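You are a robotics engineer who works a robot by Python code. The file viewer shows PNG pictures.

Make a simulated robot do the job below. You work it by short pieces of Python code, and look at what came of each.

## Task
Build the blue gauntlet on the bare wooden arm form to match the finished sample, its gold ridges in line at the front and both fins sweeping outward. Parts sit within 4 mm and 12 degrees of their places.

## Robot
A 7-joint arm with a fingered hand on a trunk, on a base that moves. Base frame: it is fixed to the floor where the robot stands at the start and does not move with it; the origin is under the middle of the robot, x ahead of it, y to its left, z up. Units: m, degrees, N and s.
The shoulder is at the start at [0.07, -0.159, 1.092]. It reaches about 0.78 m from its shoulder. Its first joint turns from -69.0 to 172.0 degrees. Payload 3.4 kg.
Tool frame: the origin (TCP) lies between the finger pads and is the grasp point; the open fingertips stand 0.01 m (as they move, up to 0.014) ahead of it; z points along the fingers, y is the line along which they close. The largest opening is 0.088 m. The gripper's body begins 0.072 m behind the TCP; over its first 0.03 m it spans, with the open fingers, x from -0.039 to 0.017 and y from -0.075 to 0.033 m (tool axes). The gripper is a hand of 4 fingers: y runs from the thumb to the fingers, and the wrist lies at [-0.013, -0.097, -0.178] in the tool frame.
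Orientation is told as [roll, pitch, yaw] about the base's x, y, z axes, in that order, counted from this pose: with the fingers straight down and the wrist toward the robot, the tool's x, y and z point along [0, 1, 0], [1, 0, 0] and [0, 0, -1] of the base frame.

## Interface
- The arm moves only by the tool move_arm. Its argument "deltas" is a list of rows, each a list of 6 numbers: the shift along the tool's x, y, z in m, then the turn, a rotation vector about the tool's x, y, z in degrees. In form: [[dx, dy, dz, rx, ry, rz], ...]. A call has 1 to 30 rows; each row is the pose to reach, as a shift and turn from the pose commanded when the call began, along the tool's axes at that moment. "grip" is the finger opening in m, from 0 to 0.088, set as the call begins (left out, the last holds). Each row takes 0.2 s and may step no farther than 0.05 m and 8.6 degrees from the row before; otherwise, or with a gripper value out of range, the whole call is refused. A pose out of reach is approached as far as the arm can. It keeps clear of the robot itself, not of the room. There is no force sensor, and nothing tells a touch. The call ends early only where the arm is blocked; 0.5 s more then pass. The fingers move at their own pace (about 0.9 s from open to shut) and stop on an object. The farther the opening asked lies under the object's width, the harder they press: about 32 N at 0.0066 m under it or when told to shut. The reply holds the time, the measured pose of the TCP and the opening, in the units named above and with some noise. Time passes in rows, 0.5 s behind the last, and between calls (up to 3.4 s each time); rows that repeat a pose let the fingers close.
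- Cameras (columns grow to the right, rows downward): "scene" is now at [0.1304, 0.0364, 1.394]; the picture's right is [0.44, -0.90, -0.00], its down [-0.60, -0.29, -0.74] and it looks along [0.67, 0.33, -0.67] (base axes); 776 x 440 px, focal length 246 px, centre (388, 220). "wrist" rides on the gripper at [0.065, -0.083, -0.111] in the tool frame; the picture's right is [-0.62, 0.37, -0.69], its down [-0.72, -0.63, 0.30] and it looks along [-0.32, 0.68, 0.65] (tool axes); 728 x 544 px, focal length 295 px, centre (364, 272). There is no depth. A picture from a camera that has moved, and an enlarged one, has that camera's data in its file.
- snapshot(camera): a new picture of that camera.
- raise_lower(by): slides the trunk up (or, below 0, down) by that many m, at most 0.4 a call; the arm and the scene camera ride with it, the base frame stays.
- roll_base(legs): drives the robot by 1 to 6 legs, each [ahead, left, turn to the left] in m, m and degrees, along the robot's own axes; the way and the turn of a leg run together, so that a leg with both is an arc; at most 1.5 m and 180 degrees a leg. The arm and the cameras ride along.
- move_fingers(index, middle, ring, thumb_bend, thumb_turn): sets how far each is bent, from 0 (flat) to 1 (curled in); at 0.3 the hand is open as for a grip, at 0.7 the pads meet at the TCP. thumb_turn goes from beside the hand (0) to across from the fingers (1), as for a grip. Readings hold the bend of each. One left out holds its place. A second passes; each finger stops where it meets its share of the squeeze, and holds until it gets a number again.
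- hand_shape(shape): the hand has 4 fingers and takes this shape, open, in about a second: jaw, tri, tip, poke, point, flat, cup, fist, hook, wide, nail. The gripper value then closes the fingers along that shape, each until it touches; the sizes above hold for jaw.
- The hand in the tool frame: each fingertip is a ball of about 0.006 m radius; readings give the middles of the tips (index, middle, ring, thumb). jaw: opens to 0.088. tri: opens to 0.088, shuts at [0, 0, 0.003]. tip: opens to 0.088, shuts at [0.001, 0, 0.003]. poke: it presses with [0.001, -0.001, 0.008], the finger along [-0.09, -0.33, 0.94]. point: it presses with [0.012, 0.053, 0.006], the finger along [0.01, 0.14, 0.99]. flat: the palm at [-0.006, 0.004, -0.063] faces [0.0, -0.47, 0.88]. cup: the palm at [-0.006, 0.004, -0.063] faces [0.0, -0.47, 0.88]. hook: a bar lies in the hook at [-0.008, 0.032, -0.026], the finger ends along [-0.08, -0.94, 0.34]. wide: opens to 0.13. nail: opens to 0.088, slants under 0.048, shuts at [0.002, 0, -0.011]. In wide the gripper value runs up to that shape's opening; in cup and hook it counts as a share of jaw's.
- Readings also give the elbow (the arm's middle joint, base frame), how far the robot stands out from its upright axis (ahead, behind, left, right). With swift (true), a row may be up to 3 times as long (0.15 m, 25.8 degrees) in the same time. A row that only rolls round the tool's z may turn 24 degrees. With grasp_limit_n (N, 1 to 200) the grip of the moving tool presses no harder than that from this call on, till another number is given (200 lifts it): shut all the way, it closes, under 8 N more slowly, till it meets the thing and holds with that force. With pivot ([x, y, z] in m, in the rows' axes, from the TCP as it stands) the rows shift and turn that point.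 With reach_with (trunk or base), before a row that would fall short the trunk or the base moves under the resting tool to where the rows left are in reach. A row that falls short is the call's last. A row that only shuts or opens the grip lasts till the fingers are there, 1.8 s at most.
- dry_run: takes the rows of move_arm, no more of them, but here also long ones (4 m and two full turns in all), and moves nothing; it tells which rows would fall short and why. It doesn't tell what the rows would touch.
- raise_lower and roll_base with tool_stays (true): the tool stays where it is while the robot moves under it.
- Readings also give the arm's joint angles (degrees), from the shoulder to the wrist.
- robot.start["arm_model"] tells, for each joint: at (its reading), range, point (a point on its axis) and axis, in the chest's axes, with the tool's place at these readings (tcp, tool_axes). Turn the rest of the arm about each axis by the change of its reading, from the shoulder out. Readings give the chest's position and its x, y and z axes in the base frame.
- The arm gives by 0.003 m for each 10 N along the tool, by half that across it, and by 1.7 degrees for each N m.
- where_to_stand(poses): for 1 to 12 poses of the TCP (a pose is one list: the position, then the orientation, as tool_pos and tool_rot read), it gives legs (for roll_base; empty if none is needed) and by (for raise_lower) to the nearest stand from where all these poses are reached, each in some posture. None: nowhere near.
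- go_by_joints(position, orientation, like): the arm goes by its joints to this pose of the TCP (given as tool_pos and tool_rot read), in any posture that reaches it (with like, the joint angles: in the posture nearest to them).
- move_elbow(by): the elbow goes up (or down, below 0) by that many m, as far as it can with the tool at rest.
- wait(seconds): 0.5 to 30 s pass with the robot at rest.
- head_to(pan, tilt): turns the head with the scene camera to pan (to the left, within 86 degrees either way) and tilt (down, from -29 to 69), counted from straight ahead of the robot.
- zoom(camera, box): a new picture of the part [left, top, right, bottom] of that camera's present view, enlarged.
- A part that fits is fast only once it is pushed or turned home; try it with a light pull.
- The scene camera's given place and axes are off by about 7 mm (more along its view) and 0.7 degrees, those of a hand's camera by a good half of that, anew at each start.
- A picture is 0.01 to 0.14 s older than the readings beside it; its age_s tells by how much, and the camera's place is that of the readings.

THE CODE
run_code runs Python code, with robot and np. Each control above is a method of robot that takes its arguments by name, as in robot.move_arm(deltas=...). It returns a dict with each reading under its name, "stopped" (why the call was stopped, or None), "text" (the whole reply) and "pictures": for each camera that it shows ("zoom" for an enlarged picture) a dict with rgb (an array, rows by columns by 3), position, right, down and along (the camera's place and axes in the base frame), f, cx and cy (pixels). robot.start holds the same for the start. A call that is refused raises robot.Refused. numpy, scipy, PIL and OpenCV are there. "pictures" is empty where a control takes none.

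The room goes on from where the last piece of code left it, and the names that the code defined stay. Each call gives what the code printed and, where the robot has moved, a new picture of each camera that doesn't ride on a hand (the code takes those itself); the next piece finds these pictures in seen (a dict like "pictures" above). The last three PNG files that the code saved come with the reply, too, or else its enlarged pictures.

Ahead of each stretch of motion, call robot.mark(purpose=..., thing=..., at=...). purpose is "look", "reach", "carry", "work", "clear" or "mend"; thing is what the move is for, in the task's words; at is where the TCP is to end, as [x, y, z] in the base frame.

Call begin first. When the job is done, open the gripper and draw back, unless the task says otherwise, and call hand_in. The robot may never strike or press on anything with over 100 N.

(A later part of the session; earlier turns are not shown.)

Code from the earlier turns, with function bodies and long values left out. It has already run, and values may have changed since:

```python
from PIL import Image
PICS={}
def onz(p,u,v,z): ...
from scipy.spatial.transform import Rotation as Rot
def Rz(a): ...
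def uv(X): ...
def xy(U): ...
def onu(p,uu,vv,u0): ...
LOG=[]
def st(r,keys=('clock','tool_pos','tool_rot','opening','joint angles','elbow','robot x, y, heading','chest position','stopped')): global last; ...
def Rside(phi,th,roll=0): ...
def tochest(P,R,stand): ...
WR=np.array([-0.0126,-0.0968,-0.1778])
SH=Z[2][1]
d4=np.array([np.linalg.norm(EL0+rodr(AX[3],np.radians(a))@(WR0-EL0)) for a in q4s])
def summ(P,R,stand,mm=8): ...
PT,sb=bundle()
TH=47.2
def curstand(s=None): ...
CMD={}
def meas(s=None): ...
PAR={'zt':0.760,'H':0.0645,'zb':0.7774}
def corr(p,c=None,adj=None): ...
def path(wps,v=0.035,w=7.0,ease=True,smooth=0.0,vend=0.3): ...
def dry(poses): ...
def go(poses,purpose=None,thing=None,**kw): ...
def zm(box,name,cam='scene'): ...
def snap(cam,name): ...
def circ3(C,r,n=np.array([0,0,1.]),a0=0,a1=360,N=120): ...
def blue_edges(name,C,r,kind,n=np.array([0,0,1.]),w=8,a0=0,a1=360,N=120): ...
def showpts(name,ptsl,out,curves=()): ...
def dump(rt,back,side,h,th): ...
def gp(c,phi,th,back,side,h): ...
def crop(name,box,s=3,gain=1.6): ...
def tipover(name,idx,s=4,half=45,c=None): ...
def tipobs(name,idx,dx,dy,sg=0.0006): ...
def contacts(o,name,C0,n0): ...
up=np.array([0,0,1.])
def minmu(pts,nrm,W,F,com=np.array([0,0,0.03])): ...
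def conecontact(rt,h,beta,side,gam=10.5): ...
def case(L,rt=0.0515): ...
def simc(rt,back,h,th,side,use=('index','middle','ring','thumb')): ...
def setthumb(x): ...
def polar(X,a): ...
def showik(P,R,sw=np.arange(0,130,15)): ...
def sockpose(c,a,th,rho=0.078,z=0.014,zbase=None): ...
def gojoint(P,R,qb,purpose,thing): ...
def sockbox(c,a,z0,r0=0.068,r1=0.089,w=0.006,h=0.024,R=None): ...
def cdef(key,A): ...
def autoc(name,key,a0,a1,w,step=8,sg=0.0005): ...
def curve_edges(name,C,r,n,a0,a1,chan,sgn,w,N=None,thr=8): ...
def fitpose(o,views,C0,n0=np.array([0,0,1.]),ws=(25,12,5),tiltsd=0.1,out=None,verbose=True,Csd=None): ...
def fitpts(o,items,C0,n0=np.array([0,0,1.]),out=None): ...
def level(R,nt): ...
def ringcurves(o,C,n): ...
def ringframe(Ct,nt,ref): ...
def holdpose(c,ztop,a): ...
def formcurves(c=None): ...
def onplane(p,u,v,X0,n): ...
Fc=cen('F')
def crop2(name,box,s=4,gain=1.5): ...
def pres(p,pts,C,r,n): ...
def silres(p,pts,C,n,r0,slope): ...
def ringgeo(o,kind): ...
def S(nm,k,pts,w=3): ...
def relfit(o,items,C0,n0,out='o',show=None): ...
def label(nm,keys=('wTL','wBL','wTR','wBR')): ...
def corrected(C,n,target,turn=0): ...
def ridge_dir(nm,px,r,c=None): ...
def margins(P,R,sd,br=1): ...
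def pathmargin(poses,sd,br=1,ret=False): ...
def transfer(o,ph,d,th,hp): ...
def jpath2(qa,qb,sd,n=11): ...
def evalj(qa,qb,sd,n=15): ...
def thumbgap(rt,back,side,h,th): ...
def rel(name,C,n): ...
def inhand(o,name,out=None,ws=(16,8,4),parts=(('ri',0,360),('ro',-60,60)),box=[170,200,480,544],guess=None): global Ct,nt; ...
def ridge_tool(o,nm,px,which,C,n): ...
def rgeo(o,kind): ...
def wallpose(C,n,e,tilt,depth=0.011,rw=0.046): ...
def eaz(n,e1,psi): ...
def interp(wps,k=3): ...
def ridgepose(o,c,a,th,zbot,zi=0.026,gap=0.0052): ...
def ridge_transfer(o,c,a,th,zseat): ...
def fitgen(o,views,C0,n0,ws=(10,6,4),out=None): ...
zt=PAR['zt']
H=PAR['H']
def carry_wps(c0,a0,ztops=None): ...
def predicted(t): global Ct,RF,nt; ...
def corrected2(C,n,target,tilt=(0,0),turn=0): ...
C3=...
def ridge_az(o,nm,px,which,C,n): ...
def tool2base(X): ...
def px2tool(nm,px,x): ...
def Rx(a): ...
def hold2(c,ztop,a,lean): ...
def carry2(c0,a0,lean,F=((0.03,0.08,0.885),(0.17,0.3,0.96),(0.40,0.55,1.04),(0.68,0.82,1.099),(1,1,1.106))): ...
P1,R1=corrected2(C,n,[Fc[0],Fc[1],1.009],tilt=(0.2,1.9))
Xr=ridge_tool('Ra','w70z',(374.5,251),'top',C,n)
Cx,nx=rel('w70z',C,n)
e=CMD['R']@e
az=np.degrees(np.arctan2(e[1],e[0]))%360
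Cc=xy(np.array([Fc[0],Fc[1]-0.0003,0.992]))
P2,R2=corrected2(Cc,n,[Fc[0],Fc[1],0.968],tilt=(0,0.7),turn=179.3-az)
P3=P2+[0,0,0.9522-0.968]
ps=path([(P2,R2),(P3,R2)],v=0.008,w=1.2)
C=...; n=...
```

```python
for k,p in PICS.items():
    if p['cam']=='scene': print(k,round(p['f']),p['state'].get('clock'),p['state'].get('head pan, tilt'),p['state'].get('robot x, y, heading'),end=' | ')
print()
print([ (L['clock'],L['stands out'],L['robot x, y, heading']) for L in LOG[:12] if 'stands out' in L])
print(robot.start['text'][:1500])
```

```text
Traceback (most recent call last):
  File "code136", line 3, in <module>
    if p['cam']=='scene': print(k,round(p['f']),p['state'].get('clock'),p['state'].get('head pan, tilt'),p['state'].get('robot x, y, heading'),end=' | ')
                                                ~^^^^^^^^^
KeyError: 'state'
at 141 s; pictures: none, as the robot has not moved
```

```python
for k,p in PICS.items():
    if p['cam']=='scene': s_=p.get('state',{}); print(k,round(p['f']),s_.get('clock'),s_.get('head pan, tilt'),uv(p['position']).round(2),end=' | ')
print()
print([ (L['clock'],L['stands out'],L['robot x, y, heading']) for L in LOG[:8] if 'stands out' in L])
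import os; print(sorted(os.listdir('.'))[:300])
```

```text
a_sample 1140 None None [ 0.12 -0.07  1.39] | a_fins 1443 None None [ 0.12 -0.07  1.39] | a_form 941 None None [ 0.12 -0.07  1.39] | s0 246 None None [ 0.12 -0.07  1.39] | a_legs 658 None None [ 0.12 -0.07  1.39] | a_r0 1546 None None [ 0.12 -0.07  1.39] | a_r3 2165 None None [ 0.12 -0.07  1.39] | a_r12 1353 None None [ 0.12 -0.07  1.39] | a_formtop 2303 None None [ 0.12 -0.07  1.39] | a_formbot 2165 None None [ 0.12 -0.07  1.39] | a_sambot 2082 None None [ 0.12 -0.07  1.39] | s1 246 None None [ 0.09 -0.04  1.36] | s2 246 None None [ 0.15 -0.09  1.39] | b_hand 1140 5.6 [-15.0, 46.0] [ 0.15 -0.09  1.39] | b_mid 1061 5.6 [-15.0, 46.0] [ 0.15 -0.09  1.39] | b_rings 802 5.6 [-15.0, 46.0] [ 0.15 -0.09  1.39] | c_hand 1031 6.5 [-15.0, 46.0] [ 0.15 -0.09  1.39] | d_hand 984 10.5 [-15.0, 46.0] [ 0.15 -0.09  1.39] | e_hand 1140 13.1 [-15.0, 46.0] [ 0.15 -0.09  1.38] | f_hand 1140 17.7 [-15.0, 46.0] [ 0.15 -0.09  1.38] | g_hand 1274 19.6 [-15.0, 46.0] [ 0.15 -0.09  1.38] | h_hand 1274 20.8 [-15.0, 46.0] [ 0.15 -0.09  1.38] | i_hand 1665 21.8 [-15.0, 46.0] [ 0.15 -0.09  1.38] | j_hand 1274 28.5 [-15.0, 46.0] [ 0.15 -0.09  1.38] | k_left 601 28.5 [-15.0, 46.0] [ 0.15 -0.09  1.38] | k_sock 3936 28.5 [-15.0, 46.0] [ 0.15 -0.09  1.38] | l_hand 984 31.1 [-15.0, 46.0] [ 0.15 -0.09  1.38] | m_hand 941 33.9 [-15.0, 46.0] [ 0.15 -0.09  1.38] | n_hand 1665 35.8 [-15.0, 46.0] [ 0.15 -0.09  1.38] | o_hand 1274 39.7 [-15.0, 46.0] [ 0.15 -0.09  1.38] | p_hand 1274 41.2 [-15.0, 46.0] [ 0.15 -0.09  1.38] | q_top 984 45.2 [-15.0, 46.0] [ 0.15 -0.09  1.38] | q_ring 1968 45.2 [-15.0, 46.0] [ 0.15 -0.09  1.38] | r_ring 1665 47.5 [-15.0, 46.0] [ 0.15 -0.09  1.38] | r_base 1804 47.5 [-15.0, 46.0] [ 0.15 -0.09  1.38] | s_ring 1665 48.9 [-15.0,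 46.0] [ 0.15 -0.09  1.38] | t_ring 1665 51.8 [-15.0, 46.0] [ 0.15 -0.09  1.38] | u_r0 941 53.7 [-15.0, 46.0] [ 0.15 -0.09  1.38] | v_top 1546 73.8 [-15.0, 46.0] [ 0.08 -0.07  1.38] | x_drop 1546 73.8 [-15.0, 46.0] [ 0.08 -0.07  1.38] | x_all 570 73.8 [-15.0, 46.0] [ 0.08 -0.07  1.38] | x_drop2 2082 73.8 [-15.0, 46.0] [ 0.08 -0.07  1.38] | y_pre 1353 79.2 [-15.0, 46.0] [ 0.08 -0.07  1.38] | z_set 984 93.2 [-15.0, 46.0] [ 0.08 -0.07  1.38] | s50 246 97.8 [-15.0, 46.0] [ 0.08 -0.07  1.38] | s53z 2165 101.3 [-15.0, 46.0] [ 0.08 -0.07  1.38] | s57z 1804 112.8 [-15.0, 46.0] [ 0.08 -0.07  1.38] | s58z 1804 114.3 [-15.0, 46.0] [ 0.08 -0.07  1.38] | s59z 1804 115.0 [-15.0, 46.0] [ 0.08 -0.07  1.38] | s60z 1804 116.4 [-15.0, 46.0] [ 0.08 -0.07  1.38] | s61z 1353 118.2 [-15.0, 46.0] [ 0.08 -0.07  1.38] | s62a 1804 118.2 [-15.0, 46.0] [ 0.08 -0.07  1.38] | s62b 2082 118.2 [-15.0, 46.0] [ 0.08 -0.07  1.38] | s69z 1968 136.9 [-15.0, 46.0] [ 0.08 -0.07  1.38] | s70z 1968 138.7 [-15.0, 46.0] [ 0.08 -0.07  1.38] | s71z 1353 140.6 [-15.0, 46.0] [ 0.08 -0.07  1.38] | 
[(1.3, [0.442, 0.225, 0.222, 0.527], [-0.0016, -0.0015, -0.0]), (3.9, [0.441, 0.257, 0.259, 0.528], [0.0571, -0.0261, 45.6]), (5.6, [0.442, 0.257, 0.259, 0.528], [0.0571, -0.0261, 45.6]), (6.5, [0.459, 0.257, 0.259, 0.528], [0.0571, -0.0261, 45.6]), (10.5, [0.644, 0.257, 0.259, 0.393], [0.0571, -0.0261, 45.6]), (13.1, [0.697, 0.257, 0.259, 0.31], [0.0571, -0.0261, 45.6]), (14.3, [0.707, 0.257, 0.259, 0.284], [0.0571, -0.0261, 45.6]), (17.7, [0.697, 0.257, 0.259, 0.284], [0.0571, -0.0261, 45.6])]
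['.link', '.mark', '.new', '.shown', 'a_fins.png', 'a_form.png', 'a_formbot.png', 'a_formtop.png', 'a_legs.png', 'a_r0.png', 'a_r12.png', 'a_r3.png', 'a_sambot.png', 'a_sample.png', 'b_hand.png', 'b_mid.png', 'b_rings.png', 'c.png', 'c_hand.png', 'd_hand.png', 'e_hand.png', 'e_w18z.png', 'e_w19.png', 'f_hand.png', 'g_hand.png', 'h_hand.png', 'i_hand.png', 'j_hand.png', 'k_left.png', 'k_sock.png', 'l_hand.png', 'm_hand.png', 'n_hand.png', 'now.json', 'o0.png', 'o1.png', 'o2.png', 'o_hand.png', 'oa0.png', 'ob0.png', 'p_hand.png', 'pics', 'printed.txt', 'q_ring.png', 'q_top.png', 'r_base.png', 'r_ring.png', 's0.png', 's1.png', 's2.png', 's50.png', 's53z.png', 's57z.png', 's58z.png', 's59z.png', 's60z.png', 's61z.png', 's62a.png', 's62b.png', 's69z.png', 's70z.png', 's71z.png', 's_ring.png', 't_ring.png', 'u_r0.png', 'v_top.png', 'w0.png', 'w0z.png', 'w10z.png', 'w11z.png', 'w12z.png', 'w13z.png', 'w14z.png', 'w15z.png', 'w16z.png', 'w17.png', 'w18z.png', 'w19.png', 'w19z.png', 'w2.png', 'w20z.png', 'w21z.png', 'w22z.png', 'w23.png', 'w23f.png', 'w23z.png', 'w24z.png', 'w25z.png', 'w26z.png', 'w27z.png', 'w28z.png', 'w29z.png', 'w2fins.png', 'w2form.png', 'w2hand.png', 'w30z.png', 'w31z.png', 'w32z.png', 'w33z.png', 'w34z.png', 'w35.png', 'w35z.png', 'w36.png', 'w36z.png', 'w37z.png', 'w38z.png', 'w39.png', 'w3hand.png', 'w4.png', 'w40z.png', 'w4z.png', 'w5.png', 'w50.png', 'w50z.png', 'w51z.png', 'w52z.png', 'w53z.png', 'w54z.png', 'w55z.png', 'w56.png', 'w56z.png', 'w57.png', 'w57x.png', 'w57y.png', 'w57z.png', 'w58z.png', 'w59z.png', 'w5z.png', 'w6.png', 'w60z.png', 'w61z.png', 'w62.png', 'w62z.png', 'w63z.png', 'w64z.png', 'w65z.png', 'w66c.png', 'w66d.png', 'w66z.png', 'w67z.png', 'w68z.png', 'w69z.png', 'w7.png', 'w70z.png', 'w71z.png', 'w7z.png', 'w8z.png', 'w9z.png',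 'x_all.png', 'x_drop.png', 'x_drop2.png', 'y_pre.png', 'z0.png', 'z1.png', 'z2.png', 'z_set.png']
at 141 s; pictures: none, as the robot has not moved
```

View a_fins.png

```text
The path a_fins.png is not an absolute path, it should start with `/`. Maybe you meant /a_fins.png?
```

```python
print(os.getcwd())
for i,k in enumerate(['a_fins','a_sample','a_legs']): Image.fromarray(PICS[k]['rgb']).save('o%d.png'%i)
```

```text
/workdir/runs/start0
at 141 s; pictures: o0.png, o1.png, o2.png
```

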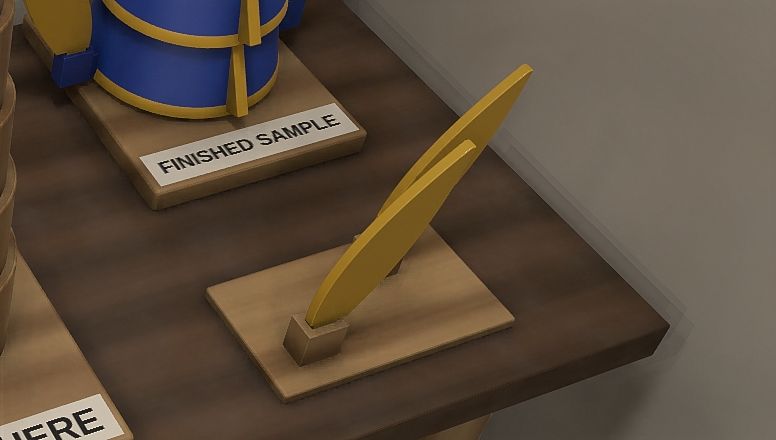

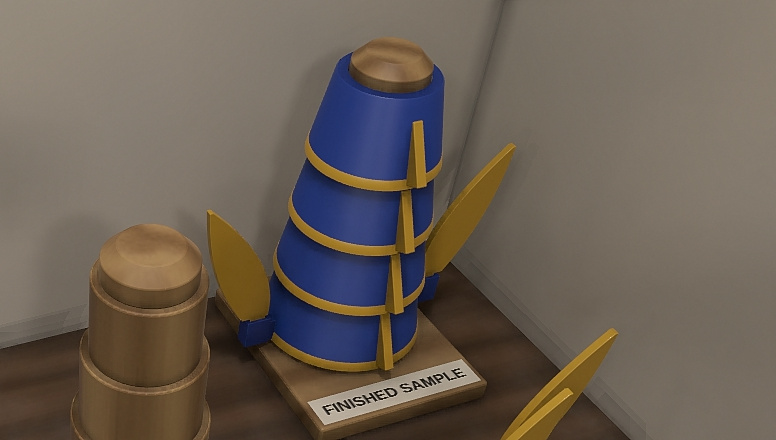

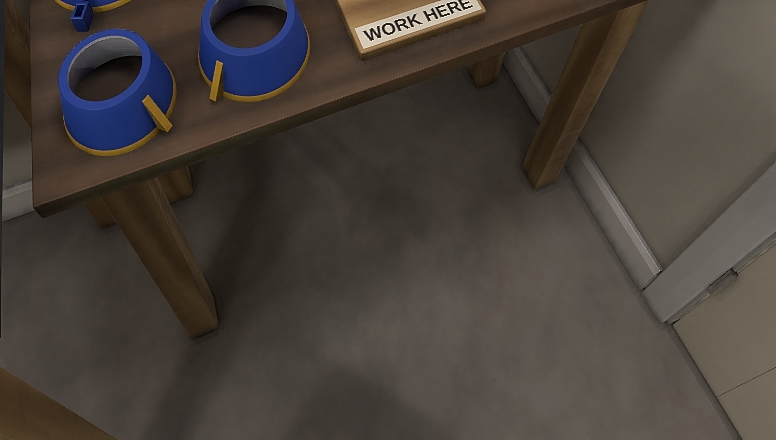

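```python
p=corr('a_fins')
out=[(313,327),(318,300),(340,264),(375,224),(420,182),(470,146),(474,150),(460,182),(425,232),(385,278),(352,312),(338,322)]
for q in out: print(q,np.round(onu(p,*q,0.4745),4))
p=corr('a_legs')
for q in [(193,339),(218,329),(535,190),(553,183),(667,322),(735,425),(642,288)]: print(q,uv(onz(p,*q,0)).round(3))
p=corr('s50')
for q in [(318,418),(305,418),(320,405)]: print('blue leg',uv(onz(p,*q,0)).round(3))
print('blue corner',uv(onz(p,263,402,0.797)).round(3))
```

```text
(313, 327) [ 0.4745 -0.486   0.7908]
(318, 300) [ 0.4745 -0.4828  0.8142]
(340, 264) [ 0.4745 -0.4891  0.8396]
(375, 224) [ 0.4745 -0.5029  0.8639]
(420, 182) [ 0.4745 -0.5225  0.8866]
(470, 146) [ 0.4745 -0.5465  0.9028]
(474, 150) [ 0.4745 -0.5504  0.8987]
(460, 182) [ 0.4745 -0.55    0.8765]
(425, 232) [ 0.4745 -0.5398  0.8436]
(385, 278) [ 0.4745 -0.5243  0.8141]
(352, 312) [ 0.4745 -0.51    0.7926]
(338, 322) [ 0.4745 -0.5025  0.7876]
(193, 339) [0.477 0.07  0.   ]
(218, 329) [0.476 0.027 0.   ]
(535, 190) [ 0.475 -0.618  0.   ]
(553, 183) [ 0.473 -0.659  0.   ]
(667, 322) [ 0.2   -0.713  0.   ]
(735, 425) [ 0.05 -0.72  0.  ]
(642, 288) [ 0.258 -0.706  0.   ]
blue leg [0.285 0.165 0.   ]
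blue leg [0.301 0.22  0.   ]
blue leg [0.329 0.153 0.   ]
blue corner [0.222 0.122 0.797]
at 141 s; pictures: none, as the robot has not moved
```

```python
import time,itertools
cR3=uv(C3)[:2]; aR3=150.5
LA=ridge_transfer('R3',cR3,aR3,26,0.94)
gF=np.array([0.512,-0.570,0.84]); gN=np.array([0.476,-0.505,0.84]); sR=np.array([Fc[0],Fc[1]-0.093,0.862]); sL=np.array([Fc[0],Fc[1]+0.093,0.862]); Z=lambda h:np.array([0,0,h])
def LB(th,g=gF): R=Rside(90,th); return [(g+Z(0.07),R),(g,R),(g+Z(0.06),R),((g+sR)/2+Z(0.06),R),(sR+Z(0.035),R),(sR,R)]
def LC(case,th,dirn,g=gN):
    R=Rside(-90,180-th) if case=='B' else Rside(90,th)
    mid=[np.array([0.44,-0.44,0.92]),np.array([0.41,-0.36,0.92]),np.array([0.40,-0.29,0.92]),np.array([0.42,-0.22,0.92]),np.array([0.48,-0.18,0.915])]
    return [(g+Z(0.06),R),(g,R),(g+Z(0.05),R)]+[(m,Rz(dirn*30*(i+1))@R) for i,m in enumerate(mid)]+[(sL+Z(0.035),Rz(180)@R),(sL,Rz(180)@R)]
t=time.time()
def pm(L,sd,br=1): return min(margins(P,R,sd,br)[0].max() for P,R in L)
res=[]
for sd in itertools.product((0.04,0.09,0.14),(-0.08,-0.14,-0.2),(-15,0,15,30),(1.085,1.19)):
    if np.hypot(sd[0]-0.222,sd[1]-0.122)<0.27: continue
    a=pm([LA[0],LA[3],LA[4],LA[-1]],sd)
    if a<5: continue
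    b=pm([LB(80)[1],LB(80)[-1]],sd)
    cc={ (c,br):pm([LC(c,75,1)[1],LC(c,75,1)[-1]],sd,br) for c in 'AB' for br in (1,-1)}
    print(sd,'R3 %.0f right %.0f'%(a,b),{k:round(v) for k,v in cc.items()})
print(time.time()-t)
```

```text
1.7217693328857422
at 141 s; pictures: none, as the robot has not moved
```

```python
for sd in [(0.09,-0.14,0,1.085),(0.14,-0.14,0,1.085),(0.14,-0.14,30,1.085),(0.14,-0.14,30,1.0),(0.14,-0.14,50,1.05)]:
    print(sd)
    for P,R in [LA[0],LA[3],LA[4],LA[-1]]: print('   ',P.round(3),summ(P,R,sd,mm=-3))
```

```text
(0.09, -0.14, 0, 1.085)
    [ 0.654 -0.105  0.781] 
    [ 0.576 -0.205  1.056]  | q6+ sw [-15, 0, 15, 30, 45] best 15 [153.  -5.  42. 117.  94.  86.  34.] m17 | q6- sw [-15, 0, 15, 30, 45] best 15 [ 153.   -5.   42.  117.  -86.  -86. -146.] m17
    [ 0.505 -0.297  1.061] 
    [ 0.505 -0.297  0.961] 
(0.14, -0.14, 0, 1.085)
    [ 0.654 -0.105  0.781]  | q6+ sw [60, 75] best 75 [ 71. -22.  59.  44.  50. 117.  34.] m-2 | q6- sw [60, 75] best 75 [  71.  -22.   59.   44. -130. -117. -146.] m-2
    [ 0.576 -0.205  1.056]  | q6+ sw [0, 15, 30, 45] best 15 [157.  -3.  48. 126.  98.  89.  39.] m13 | q6- sw [0, 15, 30, 45] best 15 [ 157.   -3.   48.  126.  -82.  -89. -141.] m13
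    [ 0.505 -0.297  1.061] 
    [ 0.505 -0.297  0.961] 
(0.14, -0.14, 30, 1.085)
    [ 0.654 -0.105  0.781]  | q6+ sw [0, 15, 30, 45, 60] best 30 [97.  2. 26. 80. 98. 98. 61.] m17 | q6- sw [0, 15, 30, 45, 60] best 30 [  97.    2.   26.   80.  -82.  -98. -119.] m17
    [ 0.576 -0.205  1.056]  | q6+ sw [15, 30, 45] best 15 [171.  12.  21. 146. 101.  90.  46.] m-2 | q6- sw [15, 30, 45] best 15 [ 171.   12.   21.  146.  -79.  -90. -134.] m-2
    [ 0.505 -0.297  1.061] 
    [ 0.505 -0.297  0.961] 
(0.14, -0.14, 30, 1.0)
    [ 0.654 -0.105  0.781]  | q6+ sw [0, 15, 30, 45] best 15 [115.  -5.  18.  92. 111.  91.  56.] m18 | q6- sw [0, 15, 30, 45] best 15 [ 115.   -5.   18.   92.  -69.  -91. -124.] m18
    [ 0.576 -0.205  1.056] 
    [ 0.505 -0.297  1.061] 
    [ 0.505 -0.297  0.961] 
(0.14, -0.14, 50, 1.05)
    [ 0.654 -0.105  0.781]  | q6+ sw [-30, -15, 0, 15, 30, 45] best 15 [112.  17.   7. 101. 106.  85.  68.] m30 | q6- sw [-30, -15, 0, 15, 30, 45] best 15 [ 112.   17.    7.  101.  -74.  -85. -112.] m30
    [ 0.576 -0.205  1.056] 
    [ 0.505 -0.297  1.061] 
    [ 0.505 -0.297  0.961]
at 141 s; pictures: none, as the robot has not moved
```

```python
t=time.time(); res=[]
for sd in itertools.product((-0.05,-0.02,0.01,0.04,0.07,0.10),(0.0,-0.045,-0.09,-0.14,-0.2),(-10,0,10,20,30,40,55),(0.9,0.96,1.02,1.085,1.15)):
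    if np.hypot(sd[0]-0.222,sd[1]-0.122)<0.25: continue
    # quick distance test
    ok=True
    for P,R in (LA[0],LA[4],LA[-1]):
        Pc,Rc=tochest(P,R,sd); d=np.linalg.norm(Pc+Rc@WR-SH)
        if d>d4.max() or d<d4[-1]: ok=False
    if not ok: continue
    a=[margins(P,R,sd,1)[0].max() for P,R in (LA[0],)]
    if a[0]<4: continue
    a+=[margins(P,R,sd,1)[0].max() for P,R in (LA[4],LA[-1])]
    res.append((min(a),sd,np.round(a)))
res.sort(key=lambda x:-x[0]); print(time.time()-t,len(res),d4.max(),d4[-1])
for r in res[:25]: print(r)
```

```text
7.900144100189209 222 0.5749336742708457 0.20352187845657757
(np.float64(15.780960807073555), (-0.05, 0.0, 10, 0.96), array([23., 16., 17.]))
(np.float64(15.228274299802692), (-0.02, 0.0, 0, 0.9), array([15., 19., 20.]))
(np.float64(15.111911107416804), (-0.02, 0.0, 0, 0.96), array([15., 22., 16.]))
(np.float64(14.80826613533658), (-0.05, 0.0, 10, 0.9), array([22., 15., 17.]))
(np.float64(12.183162328001316), (-0.05, -0.045, 10, 0.9), array([17., 12., 17.]))
(np.float64(12.097147525401539), (-0.05, 0.0, 55, 0.96), array([49., 17., 12.]))
(np.float64(11.808203508668413), (-0.02, 0.0, 10, 0.9), array([22., 12., 15.]))
(np.float64(11.73793291056009), (-0.05, 0.0, 20, 1.085), array([19., 12., 12.]))
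(np.float64(11.024648479609482), (-0.05, 0.0, 20, 1.02), array([29., 16., 11.]))
(np.float64(10.981122658805901), (-0.05, 0.0, 55, 1.085), array([55., 11., 12.]))
(np.float64(10.444692093831776), (0.01, -0.045, 0, 0.9), array([10., 14., 13.]))
(np.float64(10.443803059032462), (-0.05, 0.0, 55, 1.15), array([49., 10., 16.]))
(np.float64(10.338084127144327), (-0.05, 0.0, 30, 0.96), array([36., 17., 10.]))
(np.float64(10.26224782480412), (-0.05, 0.0, 55, 1.02), array([54., 15., 10.]))
(np.float64(9.879096135195525), (-0.05, 0.0, 20, 0.96), array([29., 10., 13.]))
(np.float64(9.847390843570906), (-0.05, 0.0, 55, 0.9), array([42., 10., 17.]))
(np.float64(9.749795681805352), (-0.02, -0.09, 10, 0.9), array([12., 10., 10.]))
(np.float64(9.645429355578642), (-0.05, 0.0, 40, 0.96), array([43., 18., 10.]))
(np.float64(9.38194064726261), (-0.02, -0.09, 10, 0.96), array([11., 10.,  9.]))
(np.float64(9.210931051856505), (-0.02, 0.0, 10, 1.085), array([17.,  9., 10.]))
(np.float64(9.200429281342565), (-0.05, 0.0, 30, 1.085), array([37.,  9., 10.]))
(np.float64(8.918753600648927), (-0.05, -0.045, 55, 0.9), array([42.,  9., 12.]))
(np.float64(8.837156254955076), (-0.02, -0.045, 10, 0.96), array([17.,  9.,  9.]))
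(np.float64(8.498553955923967), (-0.05, 0.0, 40, 1.085), array([44.,  8.,  9.]))
(np.float64(8.477247210555248), (-0.02, 0.0, 10, 1.02), array([22., 13.,  8.]))
at 141 s; pictures: none, as the robot has not moved
```

```python
LAi=interp(LA,2); t=time.time(); res=[]
for sd in itertools.product((-0.08,-0.054),(-0.047,-0.01,0.02),(15,22,30,45),(1.0,1.085)):
    a=margins(*LA[0],sd,1)[0].max()
    if a<8: continue
    res.append((pathmargin(LAi,sd),sd,round(a)))
res.sort(key=lambda x:-x[0]); print(time.time()-t)
for r in res[:20]: print(r)
t=time.time(); res=[]
for sd in itertools.product((0.0,0.05,0.10,0.14),(-0.02,-0.08,-0.14,-0.2,-0.26),(-25,-10,5,20),(1.085,1.15,1.21)):
    if np.hypot(sd[0]-0.222,sd[1]-0.122)<0.25: continue
    for c in 'AB':
        L=LC(c,75,1); a=max(margins(*(L[1] if c=='B' else L[-1]),sd,br)[0].max() for br in (1,-1))
        if a<6: continue
        b=max(margins(*(L[-1] if c=='B' else L[1]),sd,br)[0].max() for br in (1,-1))
        res.append((min(a,b),c,sd,round(a),round(b)))
res.sort(key=lambda x:-x[0]); print(time.time()-t)
for r in res[:30]: print(r)
```

```text
8.699357509613037
(np.float64(16.64900811504485), (-0.08, 0.02, 30, 1.085), 24)
(np.float64(16.451837325774562), (-0.08, 0.02, 45, 1.085), 48)
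(np.float64(13.064044596949543), (-0.08, -0.01, 45, 1.085), 44)
(np.float64(12.75780778169829), (-0.054, 0.02, 22, 1.085), 30)
(np.float64(12.151043455132125), (-0.054, 0.02, 15, 1.0), 28)
(np.float64(11.524378895925793), (-0.08, 0.02, 22, 1.0), 33)
(np.float64(11.391399297005961), (-0.054, 0.02, 45, 1.085), 50)
(np.float64(11.149192949899259), (-0.054, 0.02, 30, 1.085), 39)
(np.float64(10.668742308451385), (-0.054, -0.01, 22, 1.085), 12)
(np.float64(9.750431265077111), (-0.08, -0.047, 45, 1.085), 36)
(np.float64(8.562963342841101), (-0.054, -0.01, 30, 1.085), 36)
(np.float64(7.819651387983981), (-0.054, -0.01, 45, 1.085), 47)
(np.float64(7.700128014664969), (-0.08, -0.01, 22, 1.0), 27)
(np.float64(6.333670128777555), (-0.054, -0.047, 30, 1.085), 27)
(np.float64(6.0392385191660765), (-0.08, 0.02, 30, 1.0), 39)
(np.float64(5.631152967003203), (-0.08, -0.047, 30, 1.0), 32)
(np.float64(4.755684467921299), (-0.08, -0.01, 30, 1.0), 36)
(np.float64(4.351291275773775), (-0.054, -0.01, 22, 1.0), 30)
(np.float64(4.291193792197646), (-0.054, -0.047, 45, 1.085), 44)
(np.float64(3.7236341737837506), (-0.08, -0.01, 45, 1.0), 47)
10.362648010253906
(np.float64(36.525220379521556), 'B', (0.05, -0.26, 20, 1.21), 37, 41)
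(np.float64(35.58355583554423), 'A', (0.14, -0.14, 20, 1.21), 41, 36)
(np.float64(35.49378924612756), 'A', (0.1, -0.14, 20, 1.21), 35, 39)
(np.float64(35.369643714415076), 'B', (0.05, -0.26, 20, 1.15), 38, 35)
(np.float64(34.03475336524464), 'B', (0.1, -0.26, 5, 1.21), 36, 34)
(np.float64(33.99760763777347), 'B', (0.1, -0.2, 5, 1.21), 34, 34)
(np.float64(33.86246733594595), 'B', (0.05, -0.2, 5, 1.21), 34, 42)
(np.float64(33.70142473706463), 'B', (0.05, -0.2, 20, 1.21), 39, 34)
(np.float64(33.15794574976766), 'A', (0.14, -0.14, 5, 1.21), 33, 34)
(np.float64(32.622942057096225), 'B', (0.05, -0.2, 5, 1.15), 33, 39)
(np.float64(32.27915647207584), 'B', (0.1, -0.26, 5, 1.15), 32, 34)
(np.float64(32.264189960484316), 'A', (0.1, -0.14, 20, 1.15), 33, 32)
(np.float64(32.150282222080904), 'B', (0.0, -0.26, 20, 1.15), 32, 46)
(np.float64(31.981612770874605), 'B', (0.1, -0.26, 20, 1.21), 42, 32)
(np.float64(31.671825469116158), 'B', (0.05, -0.26, 20, 1.085), 35, 32)
(np.float64(31.547074691920116), 'B', (0.14, -0.26, 5, 1.21), 39, 32)
(np.float64(31.521258612525784), 'B', (0.05, -0.26, 5, 1.21), 32, 37)
(np.float64(31.303983586483213), 'B', (0.05, -0.14, 5, 1.21), 31, 38)
(np.float64(30.893162691392092), 'B', (0.0, -0.26, 20, 1.21), 31, 47)
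(np.float64(30.725954772513496), 'B', (0.14, -0.2, -10, 1.21), 34, 31)
(np.float64(30.6016974737892), 'B', (0.05, -0.14, 5, 1.15), 31, 32)
(np.float64(30.3761861759765), 'B', (0.1, -0.14, -10, 1.15), 30, 32)
(np.float64(30.325215967780764), 'B', (0.0, -0.2, 20, 1.21), 30, 45)
(np.float64(30.145675642889344), 'B', (0.1, -0.14, -10, 1.21), 30, 38)
(np.float64(29.957917701982268), 'B', (0.05, -0.2, 5, 1.085), 30, 35)
(np.float64(29.923551082726178), 'B', (0.14, -0.2, -10, 1.15), 30, 30)
(np.float64(29.884386826264446), 'B', (0.0, -0.2, 20, 1.15), 30, 39)
(np.float64(29.47626323307071), 'B', (0.14, -0.26, 5, 1.15), 35, 29)
(np.float64(29.463365157816384), 'B', (0.14, -0.14, -10, 1.21), 32, 29)
(np.float64(29.036280100542115), 'B', (0.0, -0.26, 20, 1.085), 29, 43)
at 141 s; pictures: none, as the robot has not moved
```

```python
P0,R0_=CMD['P'].copy(),CMD['R'].copy()
go([(P0,R0_)]*2+path([(P0+[-0.055,0.0,0.004],R0_)],v=0.025),'clear','third blue ring',grip=0.034)
zm([100,100,490,440],'w72z',cam='wrist')
C,n=fitpose('Ra',[('w72z',[('ri',TH+80,TH+280),('ro',TH+60,TH+100),('rb',TH+100,TH+170)])],xy([Fc[0],Fc[1],0.952]),ws=(10,6,4),out='o')
print(curstand())
```

```text
clock: 143.5; opening: 0.0348; joint angles: [124.6, 35.0, 23.2, 129.9, 31.6, 94.1, 44.6]; stopped: None
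at [ 0.4421 -0.3005  0.9111] err mm [-0.8 -0.1  0.4] deg [-0.05 -0.13  0.13] elbow [ 0.22 -0.36  1.2 ]
Ra top [ 0.5585 -0.2975  0.9504] tilt(u,v) deg [0.6 0. ] med res 0.17 n 46
(np.float64(-0.05374176607800428), np.float64(-0.046903332278390095), np.float64(-1.4261630386611728), np.float64(1.0854))
at 143 s; pictures: scene, w72z.png, o0.png
```

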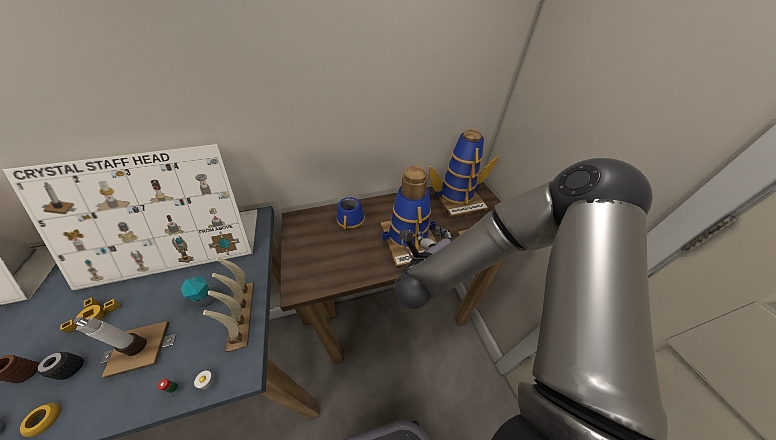

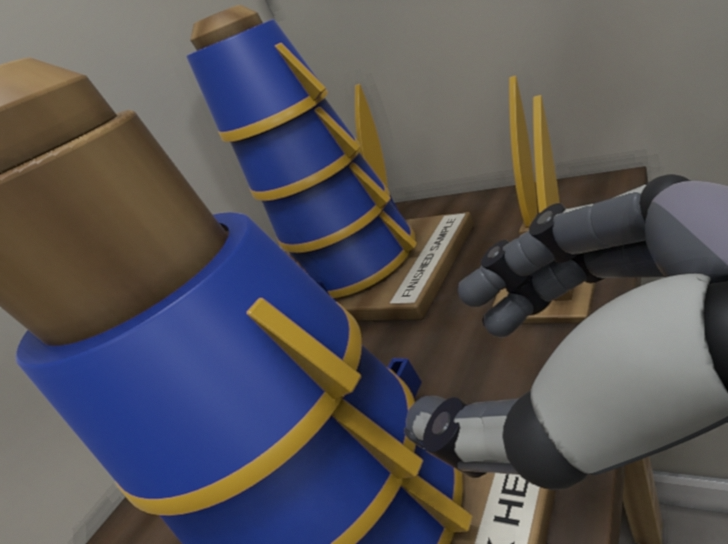

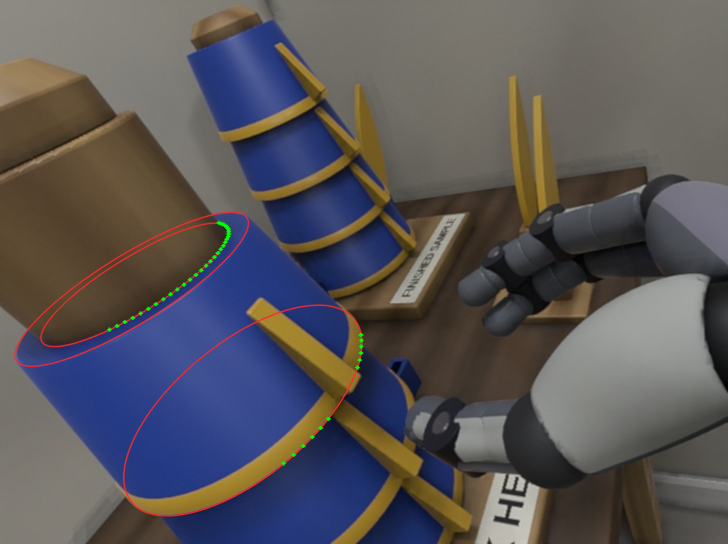

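```python
def leg_to(sd0,sd1):
    th=np.radians(sd1[2]-sd0[2]); d=Rz(-sd0[2])[:2,:2]@(np.array(sd1[:2])-sd0[:2])
    V=np.array([[np.sin(th),-(1-np.cos(th))],[1-np.cos(th),np.sin(th)]])/th if abs(th)>1e-6 else np.eye(2)
    a=np.linalg.solve(V,d); return [float(a[0]),float(a[1]),float(np.degrees(th))]
def ride(P,R,sd0,sd1):
    Pc,Rc=tochest(P,R,sd0); return Rz(sd1[2])@Pc+[sd1[0],sd1[1],sd1[3]],Rz(sd1[2])@Rc
sd0=curstand(); sd1=(-0.075,0.015,29,sd0[3]); print(pathmargin(LAi,sd1))
leg=leg_to(sd0,sd1); print(leg)
for t in np.linspace(0,1,9):
    s_=tuple(np.array(sd0)+(np.array(sd1)-sd0)*t); P,R=ride(CMD['P'],CMD['R'],sd0,s_); f=P+R@[0,0.03,0.009]; print(round(t,2),P.round(3),np.linalg.norm(f[:2]-Fc[:2]).round(3))
Pe,Re=ride(CMD['P'],CMD['R'],sd0,sd1)
robot.mark(purpose='reach',thing='top blue ring',at=[round(float(a),4) for a in xy(Pe)])
r=robot.roll_base(legs=[leg]); st(r)
stand=curstand(); print(stand); CMD['P'],CMD['R']=ride(CMD['P'],CMD['R'],sd0,stand); P,R=meas(); print(P,CMD['P'],np.degrees(Rot.from_matrix(R@CMD['R'].T).as_rotvec()))
```

```text
15.281685058903491
[-0.005963288987522453, 0.06595818554550807, 30.426163038661173]
0.0 [ 0.443 -0.3    0.911] 0.116
0.12 [ 0.456 -0.259  0.911] 0.096
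0.25 [ 0.467 -0.217  0.911] 0.097
0.38 [ 0.475 -0.174  0.911] 0.119
0.5 [ 0.481 -0.13   0.911] 0.153
0.62 [ 0.485 -0.086  0.911] 0.193
0.75 [ 0.486 -0.042  0.911] 0.236
0.88 [0.485 0.003 0.911] 0.281
1.0 [0.482 0.048 0.911] 0.327
clock: 145.5; tool_pos: [0.2927, 0.3866, 0.9105]; tool_rot: [67.7, 0.8, -16.7]; opening: 0.0348; joint angles: [124.5, 35.0, 23.2, 129.9, 31.6, 94.0, 44.6]; elbow: [0.3036, 0.1498, 1.198]; robot x, y, heading: [-0.0617, -0.0446, 76.0]; chest position: [-0.0622, -0.0429, 1.0851]; stopped: None
(np.float64(-0.07373826031223973), np.float64(0.01648996561925985), np.float64(28.95414419373941), np.float64(1.0851))
[0.48253244 0.04790928 0.9105    ] [0.48298912 0.04894    0.91041987] [ 0.11553485 -0.09760873  0.25290613]
at 146 s; pictures: scene
```

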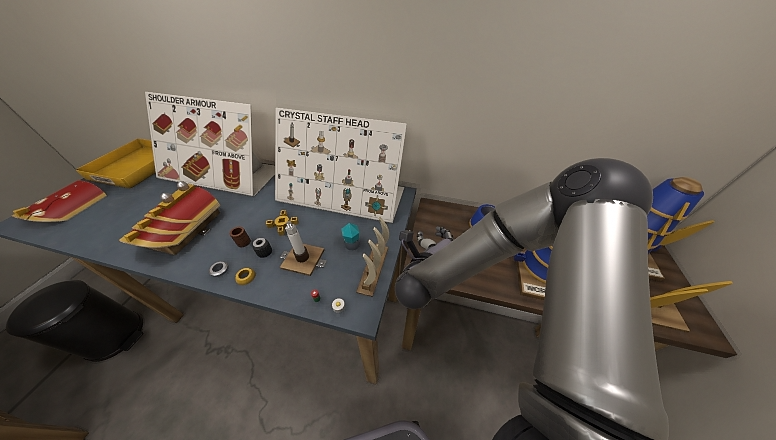

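```python
Pg,Rg=ridgepose('R3',cR3,aR3,26,zt,gap=0.0054)
pre=(Pg+Rz(aR3)@[0.03,0,0.02],Rg)
mid=(np.array([0.565,-0.035,0.865]),Rside(-5,25))
ps=path([mid,pre],v=0.04,w=7,smooth=1); dry(ps)
m,seq=pathmargin(ps+[(Pg,Rg)],stand,ret=True); print(m)
for (P,R),(s,q) in zip(ps+[(Pg,Rg)],seq): print(s,np.round(q),'wrist',(P+R@WR).round(3))
```

```text
10 rows: every row is in reach
fingertips at the last pose, as now bent (base frame): [[0.506, 0.378, 0.806], [0.5, 0.376, 0.793], [0.442, 0.388, 0.803], [0.488, 0.422, 0.8]]
16.242953121475153
0.0 [133.  -3.   2. 128.  50.  69.  72.] wrist [0.298 0.063 0.966]
0.0 [131.  -2.   1. 124.  55.  67.  70.] wrist [0.317 0.066 0.961]
0.0 [128.  -0.   0. 117.  62.  66.  66.] wrist [0.342 0.069 0.953]
-7.5 [124.  -5.  -5. 110.  72.  59.  64.] wrist [0.37  0.073 0.943]
-7.5 [120.  -3.  -6. 102.  80.  59.  57.] wrist [0.4   0.075 0.932]
-15.0 [114.  -7. -12.  93.  93.  55.  51.] wrist [0.432 0.077 0.918]
-15.0 [107.  -4. -13.  81. 102.  58.  43.] wrist [0.466 0.078 0.902]
-22.5 [ 99.  -5. -20.  68. 117.  58.  34.] wrist [0.498 0.077 0.886]
-30.0 [ 92.  -5. -27.  58. 130.  60.  27.] wrist [0.52  0.076 0.874]
-30.0 [ 89.  -3. -27.  51. 132.  63.  24.] wrist [0.531 0.075 0.867]
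-30.0 [ 78.   4. -27.  30. 134.  68.  17.] wrist [0.557 0.06  0.847]
at 146 s; pictures: scene
```

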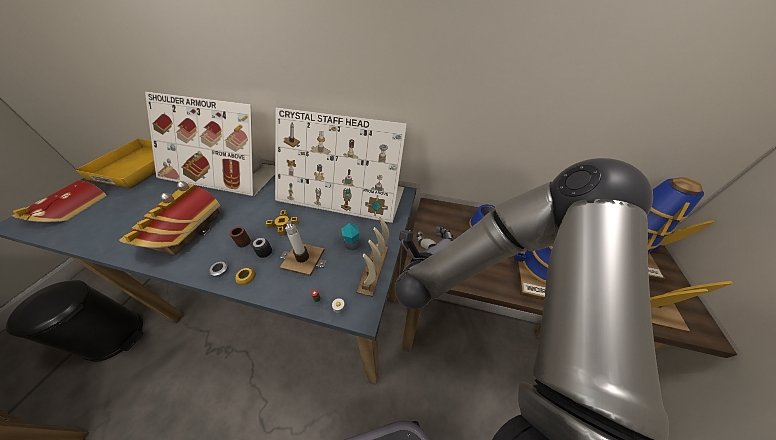

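```python
dry(ps+[(Pg,Rg)])
go(ps,'reach','top blue ring')
zm([120,190,450,440],'w73z',cam='wrist')
C,n=fitpose('R3',[('w73z',[('ri',0,360),('ro',TH-30-100,TH-30+100)])],xy([*cR3,zt+H]),ws=(20,10,6,4),out='oa')
Ct,nt=rel('w73z',C,n); print('by commanded pose',CMD['P']+CMD['R']@Ct, CMD['R']@nt)
```

```text
11 rows: every row is in reach
fingertips at the last pose, as now bent (base frame): [[0.534, 0.387, 0.786], [0.529, 0.385, 0.773], [0.471, 0.397, 0.783], [0.516, 0.431, 0.78]]
clock: 148.0; opening: 0.0348; joint angles: [87.4, 25.4, 35.3, 51.5, 68.5, 89.5, 29.4]; stopped: None
at [ 0.6256 -0.0922  0.8012] err mm [-1.7 -1.6  0.5] deg [ 0.09 -0.05  0.2 ] elbow [ 0.34 -0.06  1.05]
R3 top [ 0.6983 -0.1318  0.8254] tilt(u,v) deg [0.2 0.1] med res 0.21 n 118
by commanded pose [ 0.7000366  -0.13132153  0.82534859] [0.00303532 0.00328275 0.99997293]
at 148 s; pictures: scene, w73z.png, oa0.png
```

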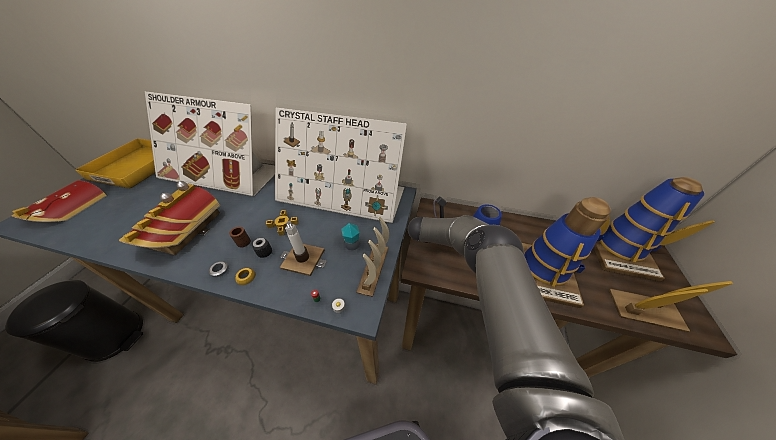

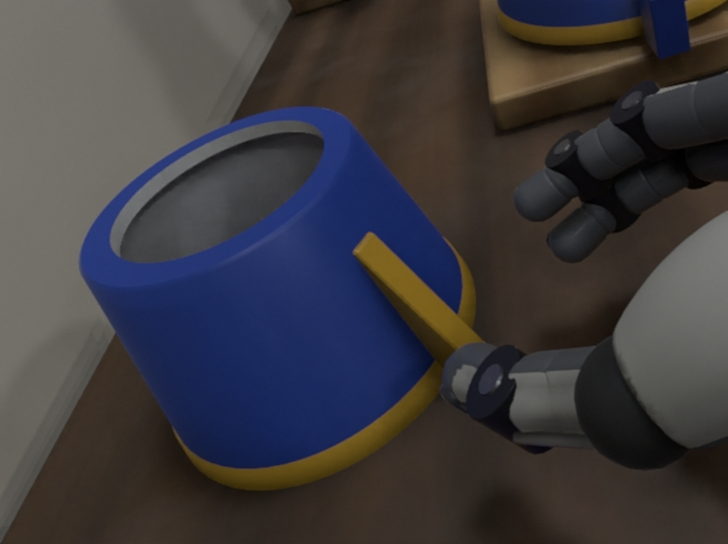

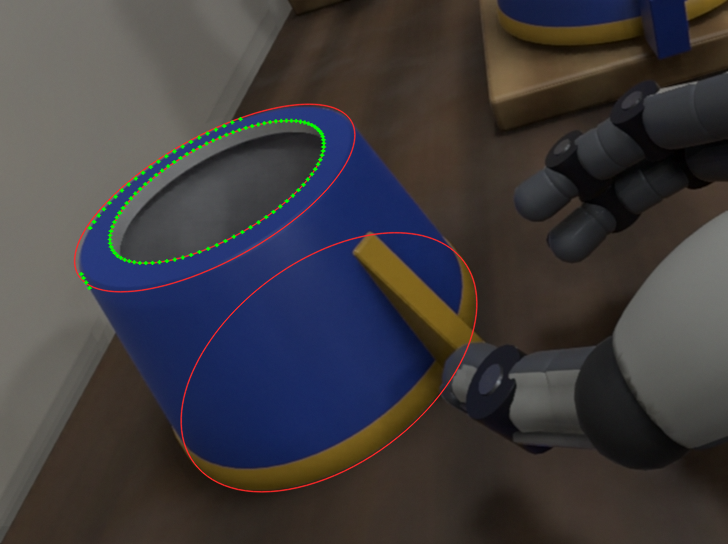

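```python
PAR['R3ro'],PAR['R3ri'],PAR['R3rb']=0.0364,0.0287,0.0493
C,n=fitpose('R3',[('w73z',[('ri',0,360),('ro',TH-30-100,TH-30+100),('rb',TH-30+80,TH-30+140)])],C,ws=(8,6,4),out='oa')
Ct,nt=rel('w73z',C,n); print('by commanded pose',CMD['P']+CMD['R']@Ct, CMD['R']@nt)
print(ridge_az('R3','w73z',(362,242),'top',C,n))
```

```text
R3 top [ 0.699  -0.1329  0.8247] tilt(u,v) deg [0.3 0.2] med res 0.21 n 134
by commanded pose [ 0.70070844 -0.13242828  0.82474563] [0.00460134 0.0050563  0.99995975]
(np.float64(149.4), np.float64(0.0161))
at 148 s; pictures: oa0.png
```

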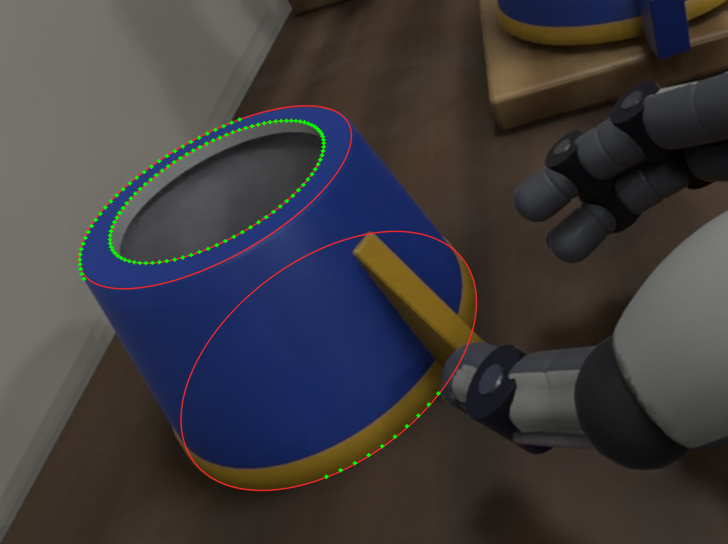

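```python
cR3=np.array([0.7007,-0.1324]); aR3=149.8
Pg,Rg=ridgepose('R3',cR3,aR3,26,zt-0.0003,gap=0.0056)
ps=path([(Pg+Rz(aR3)@[0.012,0,0.005],Rg),(Pg,Rg)],v=0.02,smooth=1)
go(ps,'reach','top blue ring')
go([(Pg,Rg)],None,grip=0.0)
print(last['fingertips'],last['bend'])
Ct,nt=Rg.T@(np.array([*cR3,0.8247])-Pg),Rg.T@up
C,n=inhand('R3','w74z',out='o',ws=(16,10,6,4),parts=(('ri',0,360),('ro',TH-90,TH+90)),box=[120,160,490,437])
zm([300,265,400,345],'w74c',cam='wrist')
```

```text
clock: 148.8; opening: 0.0348; joint angles: [76.1, 19.7, 37.1, 27.2, 70.7, 83.0, 18.8]; stopped: None
at [ 0.654  -0.106   0.7808] err mm [ 0.7 -1.2  0.4] deg [0.14 0.04 0.2 ] elbow [ 0.32 -0.03  1.  ]
clock: 150.6; opening: 0.0043; joint angles: [76.2, 19.7, 37.1, 27.4, 70.5, 83.0, 19.0]; stopped: None
at [ 0.6541 -0.1059  0.781 ] err mm [ 0.9 -1.1  0.6] deg [ 0.  -0.   0.4] elbow [ 0.32 -0.03  1.  ]
[[0.0073, 0.005, 0.0033], [-0.0092, 0.0056, 0.0031], [-0.0209, -0.0057, -0.0483], [0.0, -0.0089, 0.0022]] [0.7, 0.7, 0.97, 0.67, 1.0]
R3 top [ 0.701  -0.1312  0.8248] tilt(u,v) deg [-0.1  0.2] med res 0.19 n 120
in tool [ 0.064  -0.003   0.0308] [ 0.897 -0.003 -0.441] | i: h=-38.8 b=81 gap=0.6 | m: h=-53.5 b=82 gap=5.3 | r: h=-41.3 b=88 gap=57.4 | t: h=-44.8 b=84 gap=3.4
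at 151 s; pictures: scene, w74z.png, o0.png, w74c.png
```

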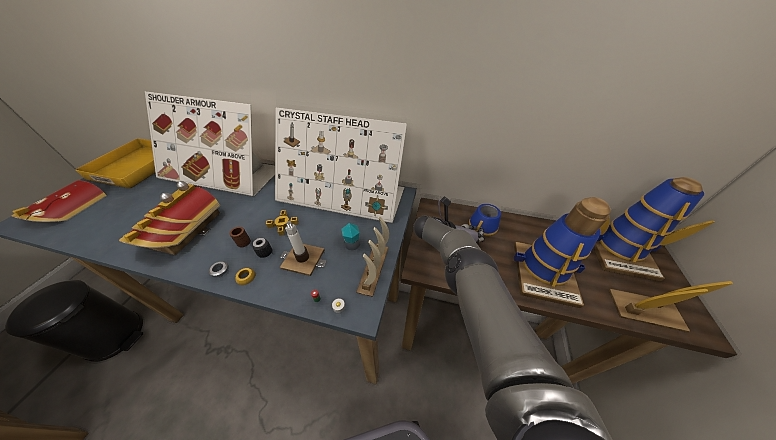

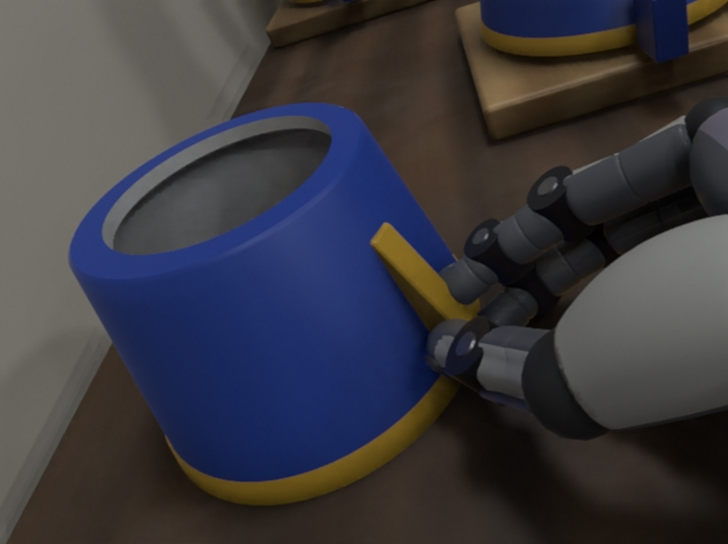

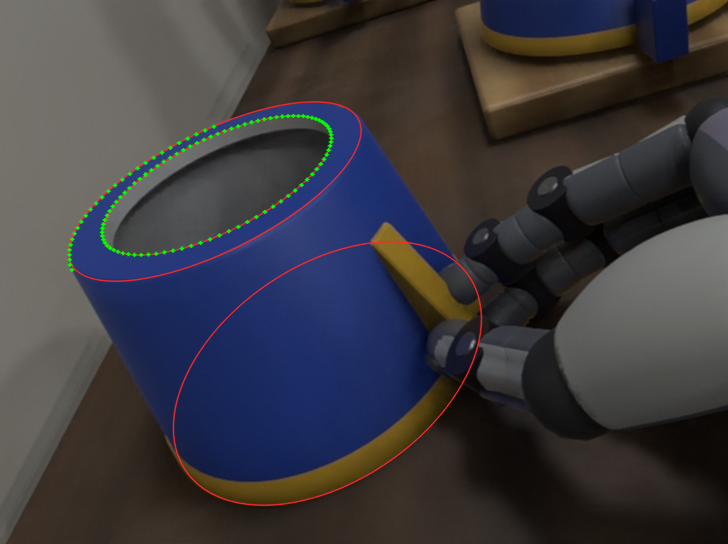

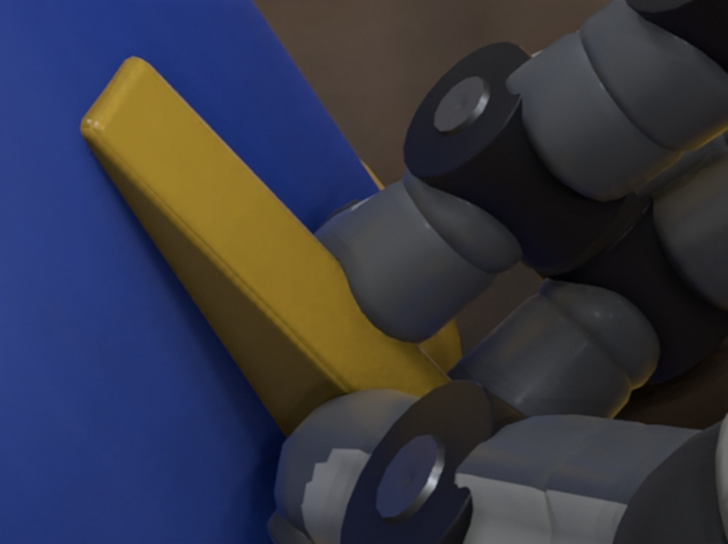

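```python
zm([600,260,750,345],'s74fins'); zm([505,190,635,310],'s74g'); zm([590,165,730,285],'s74s')
ps=path([(Pg+[-0.002,0,0.028],Rg)],v=0.01)
go(ps,'carry','top blue ring')
C,n=inhand('R3','w75z',out='o',ws=(20,10,6,4),parts=(('ri',0,360),('ro',TH-90,TH+90)),box=[120,160,490,437])
Image.fromarray(PICS['s74fins']['rgb']).save('o1.png'); Image.fromarray(PICS['s74g']['rgb']).save('o2.png')
```

```text
clock: 152.3; opening: 0.0015; joint angles: [84.5, 24.1, 35.9, 40.6, 69.3, 86.3, 22.5]; stopped: None
at [ 0.6511 -0.1039  0.808 ] err mm [-0.2  0.9 -0.4] deg [0.14 0.04 0.3 ] elbow [ 0.34 -0.05  1.04]
R3 top [ 0.7023 -0.1297  0.8501] tilt(u,v) deg [ 0.9 -2.2] med res 0.23 n 121
in tool [ 0.0637 -0.0042  0.0329] [ 0.912  0.021 -0.41 ] | i: h=-38.4 b=76 gap=1.7 | m: h=-53.0 b=78 gap=5.3 | r: h=-40.8 b=89 gap=63.4 | t: h=-45.8 b=88 gap=3.2
at 152 s; pictures: scene, o0.png, o1.png, o2.png
```

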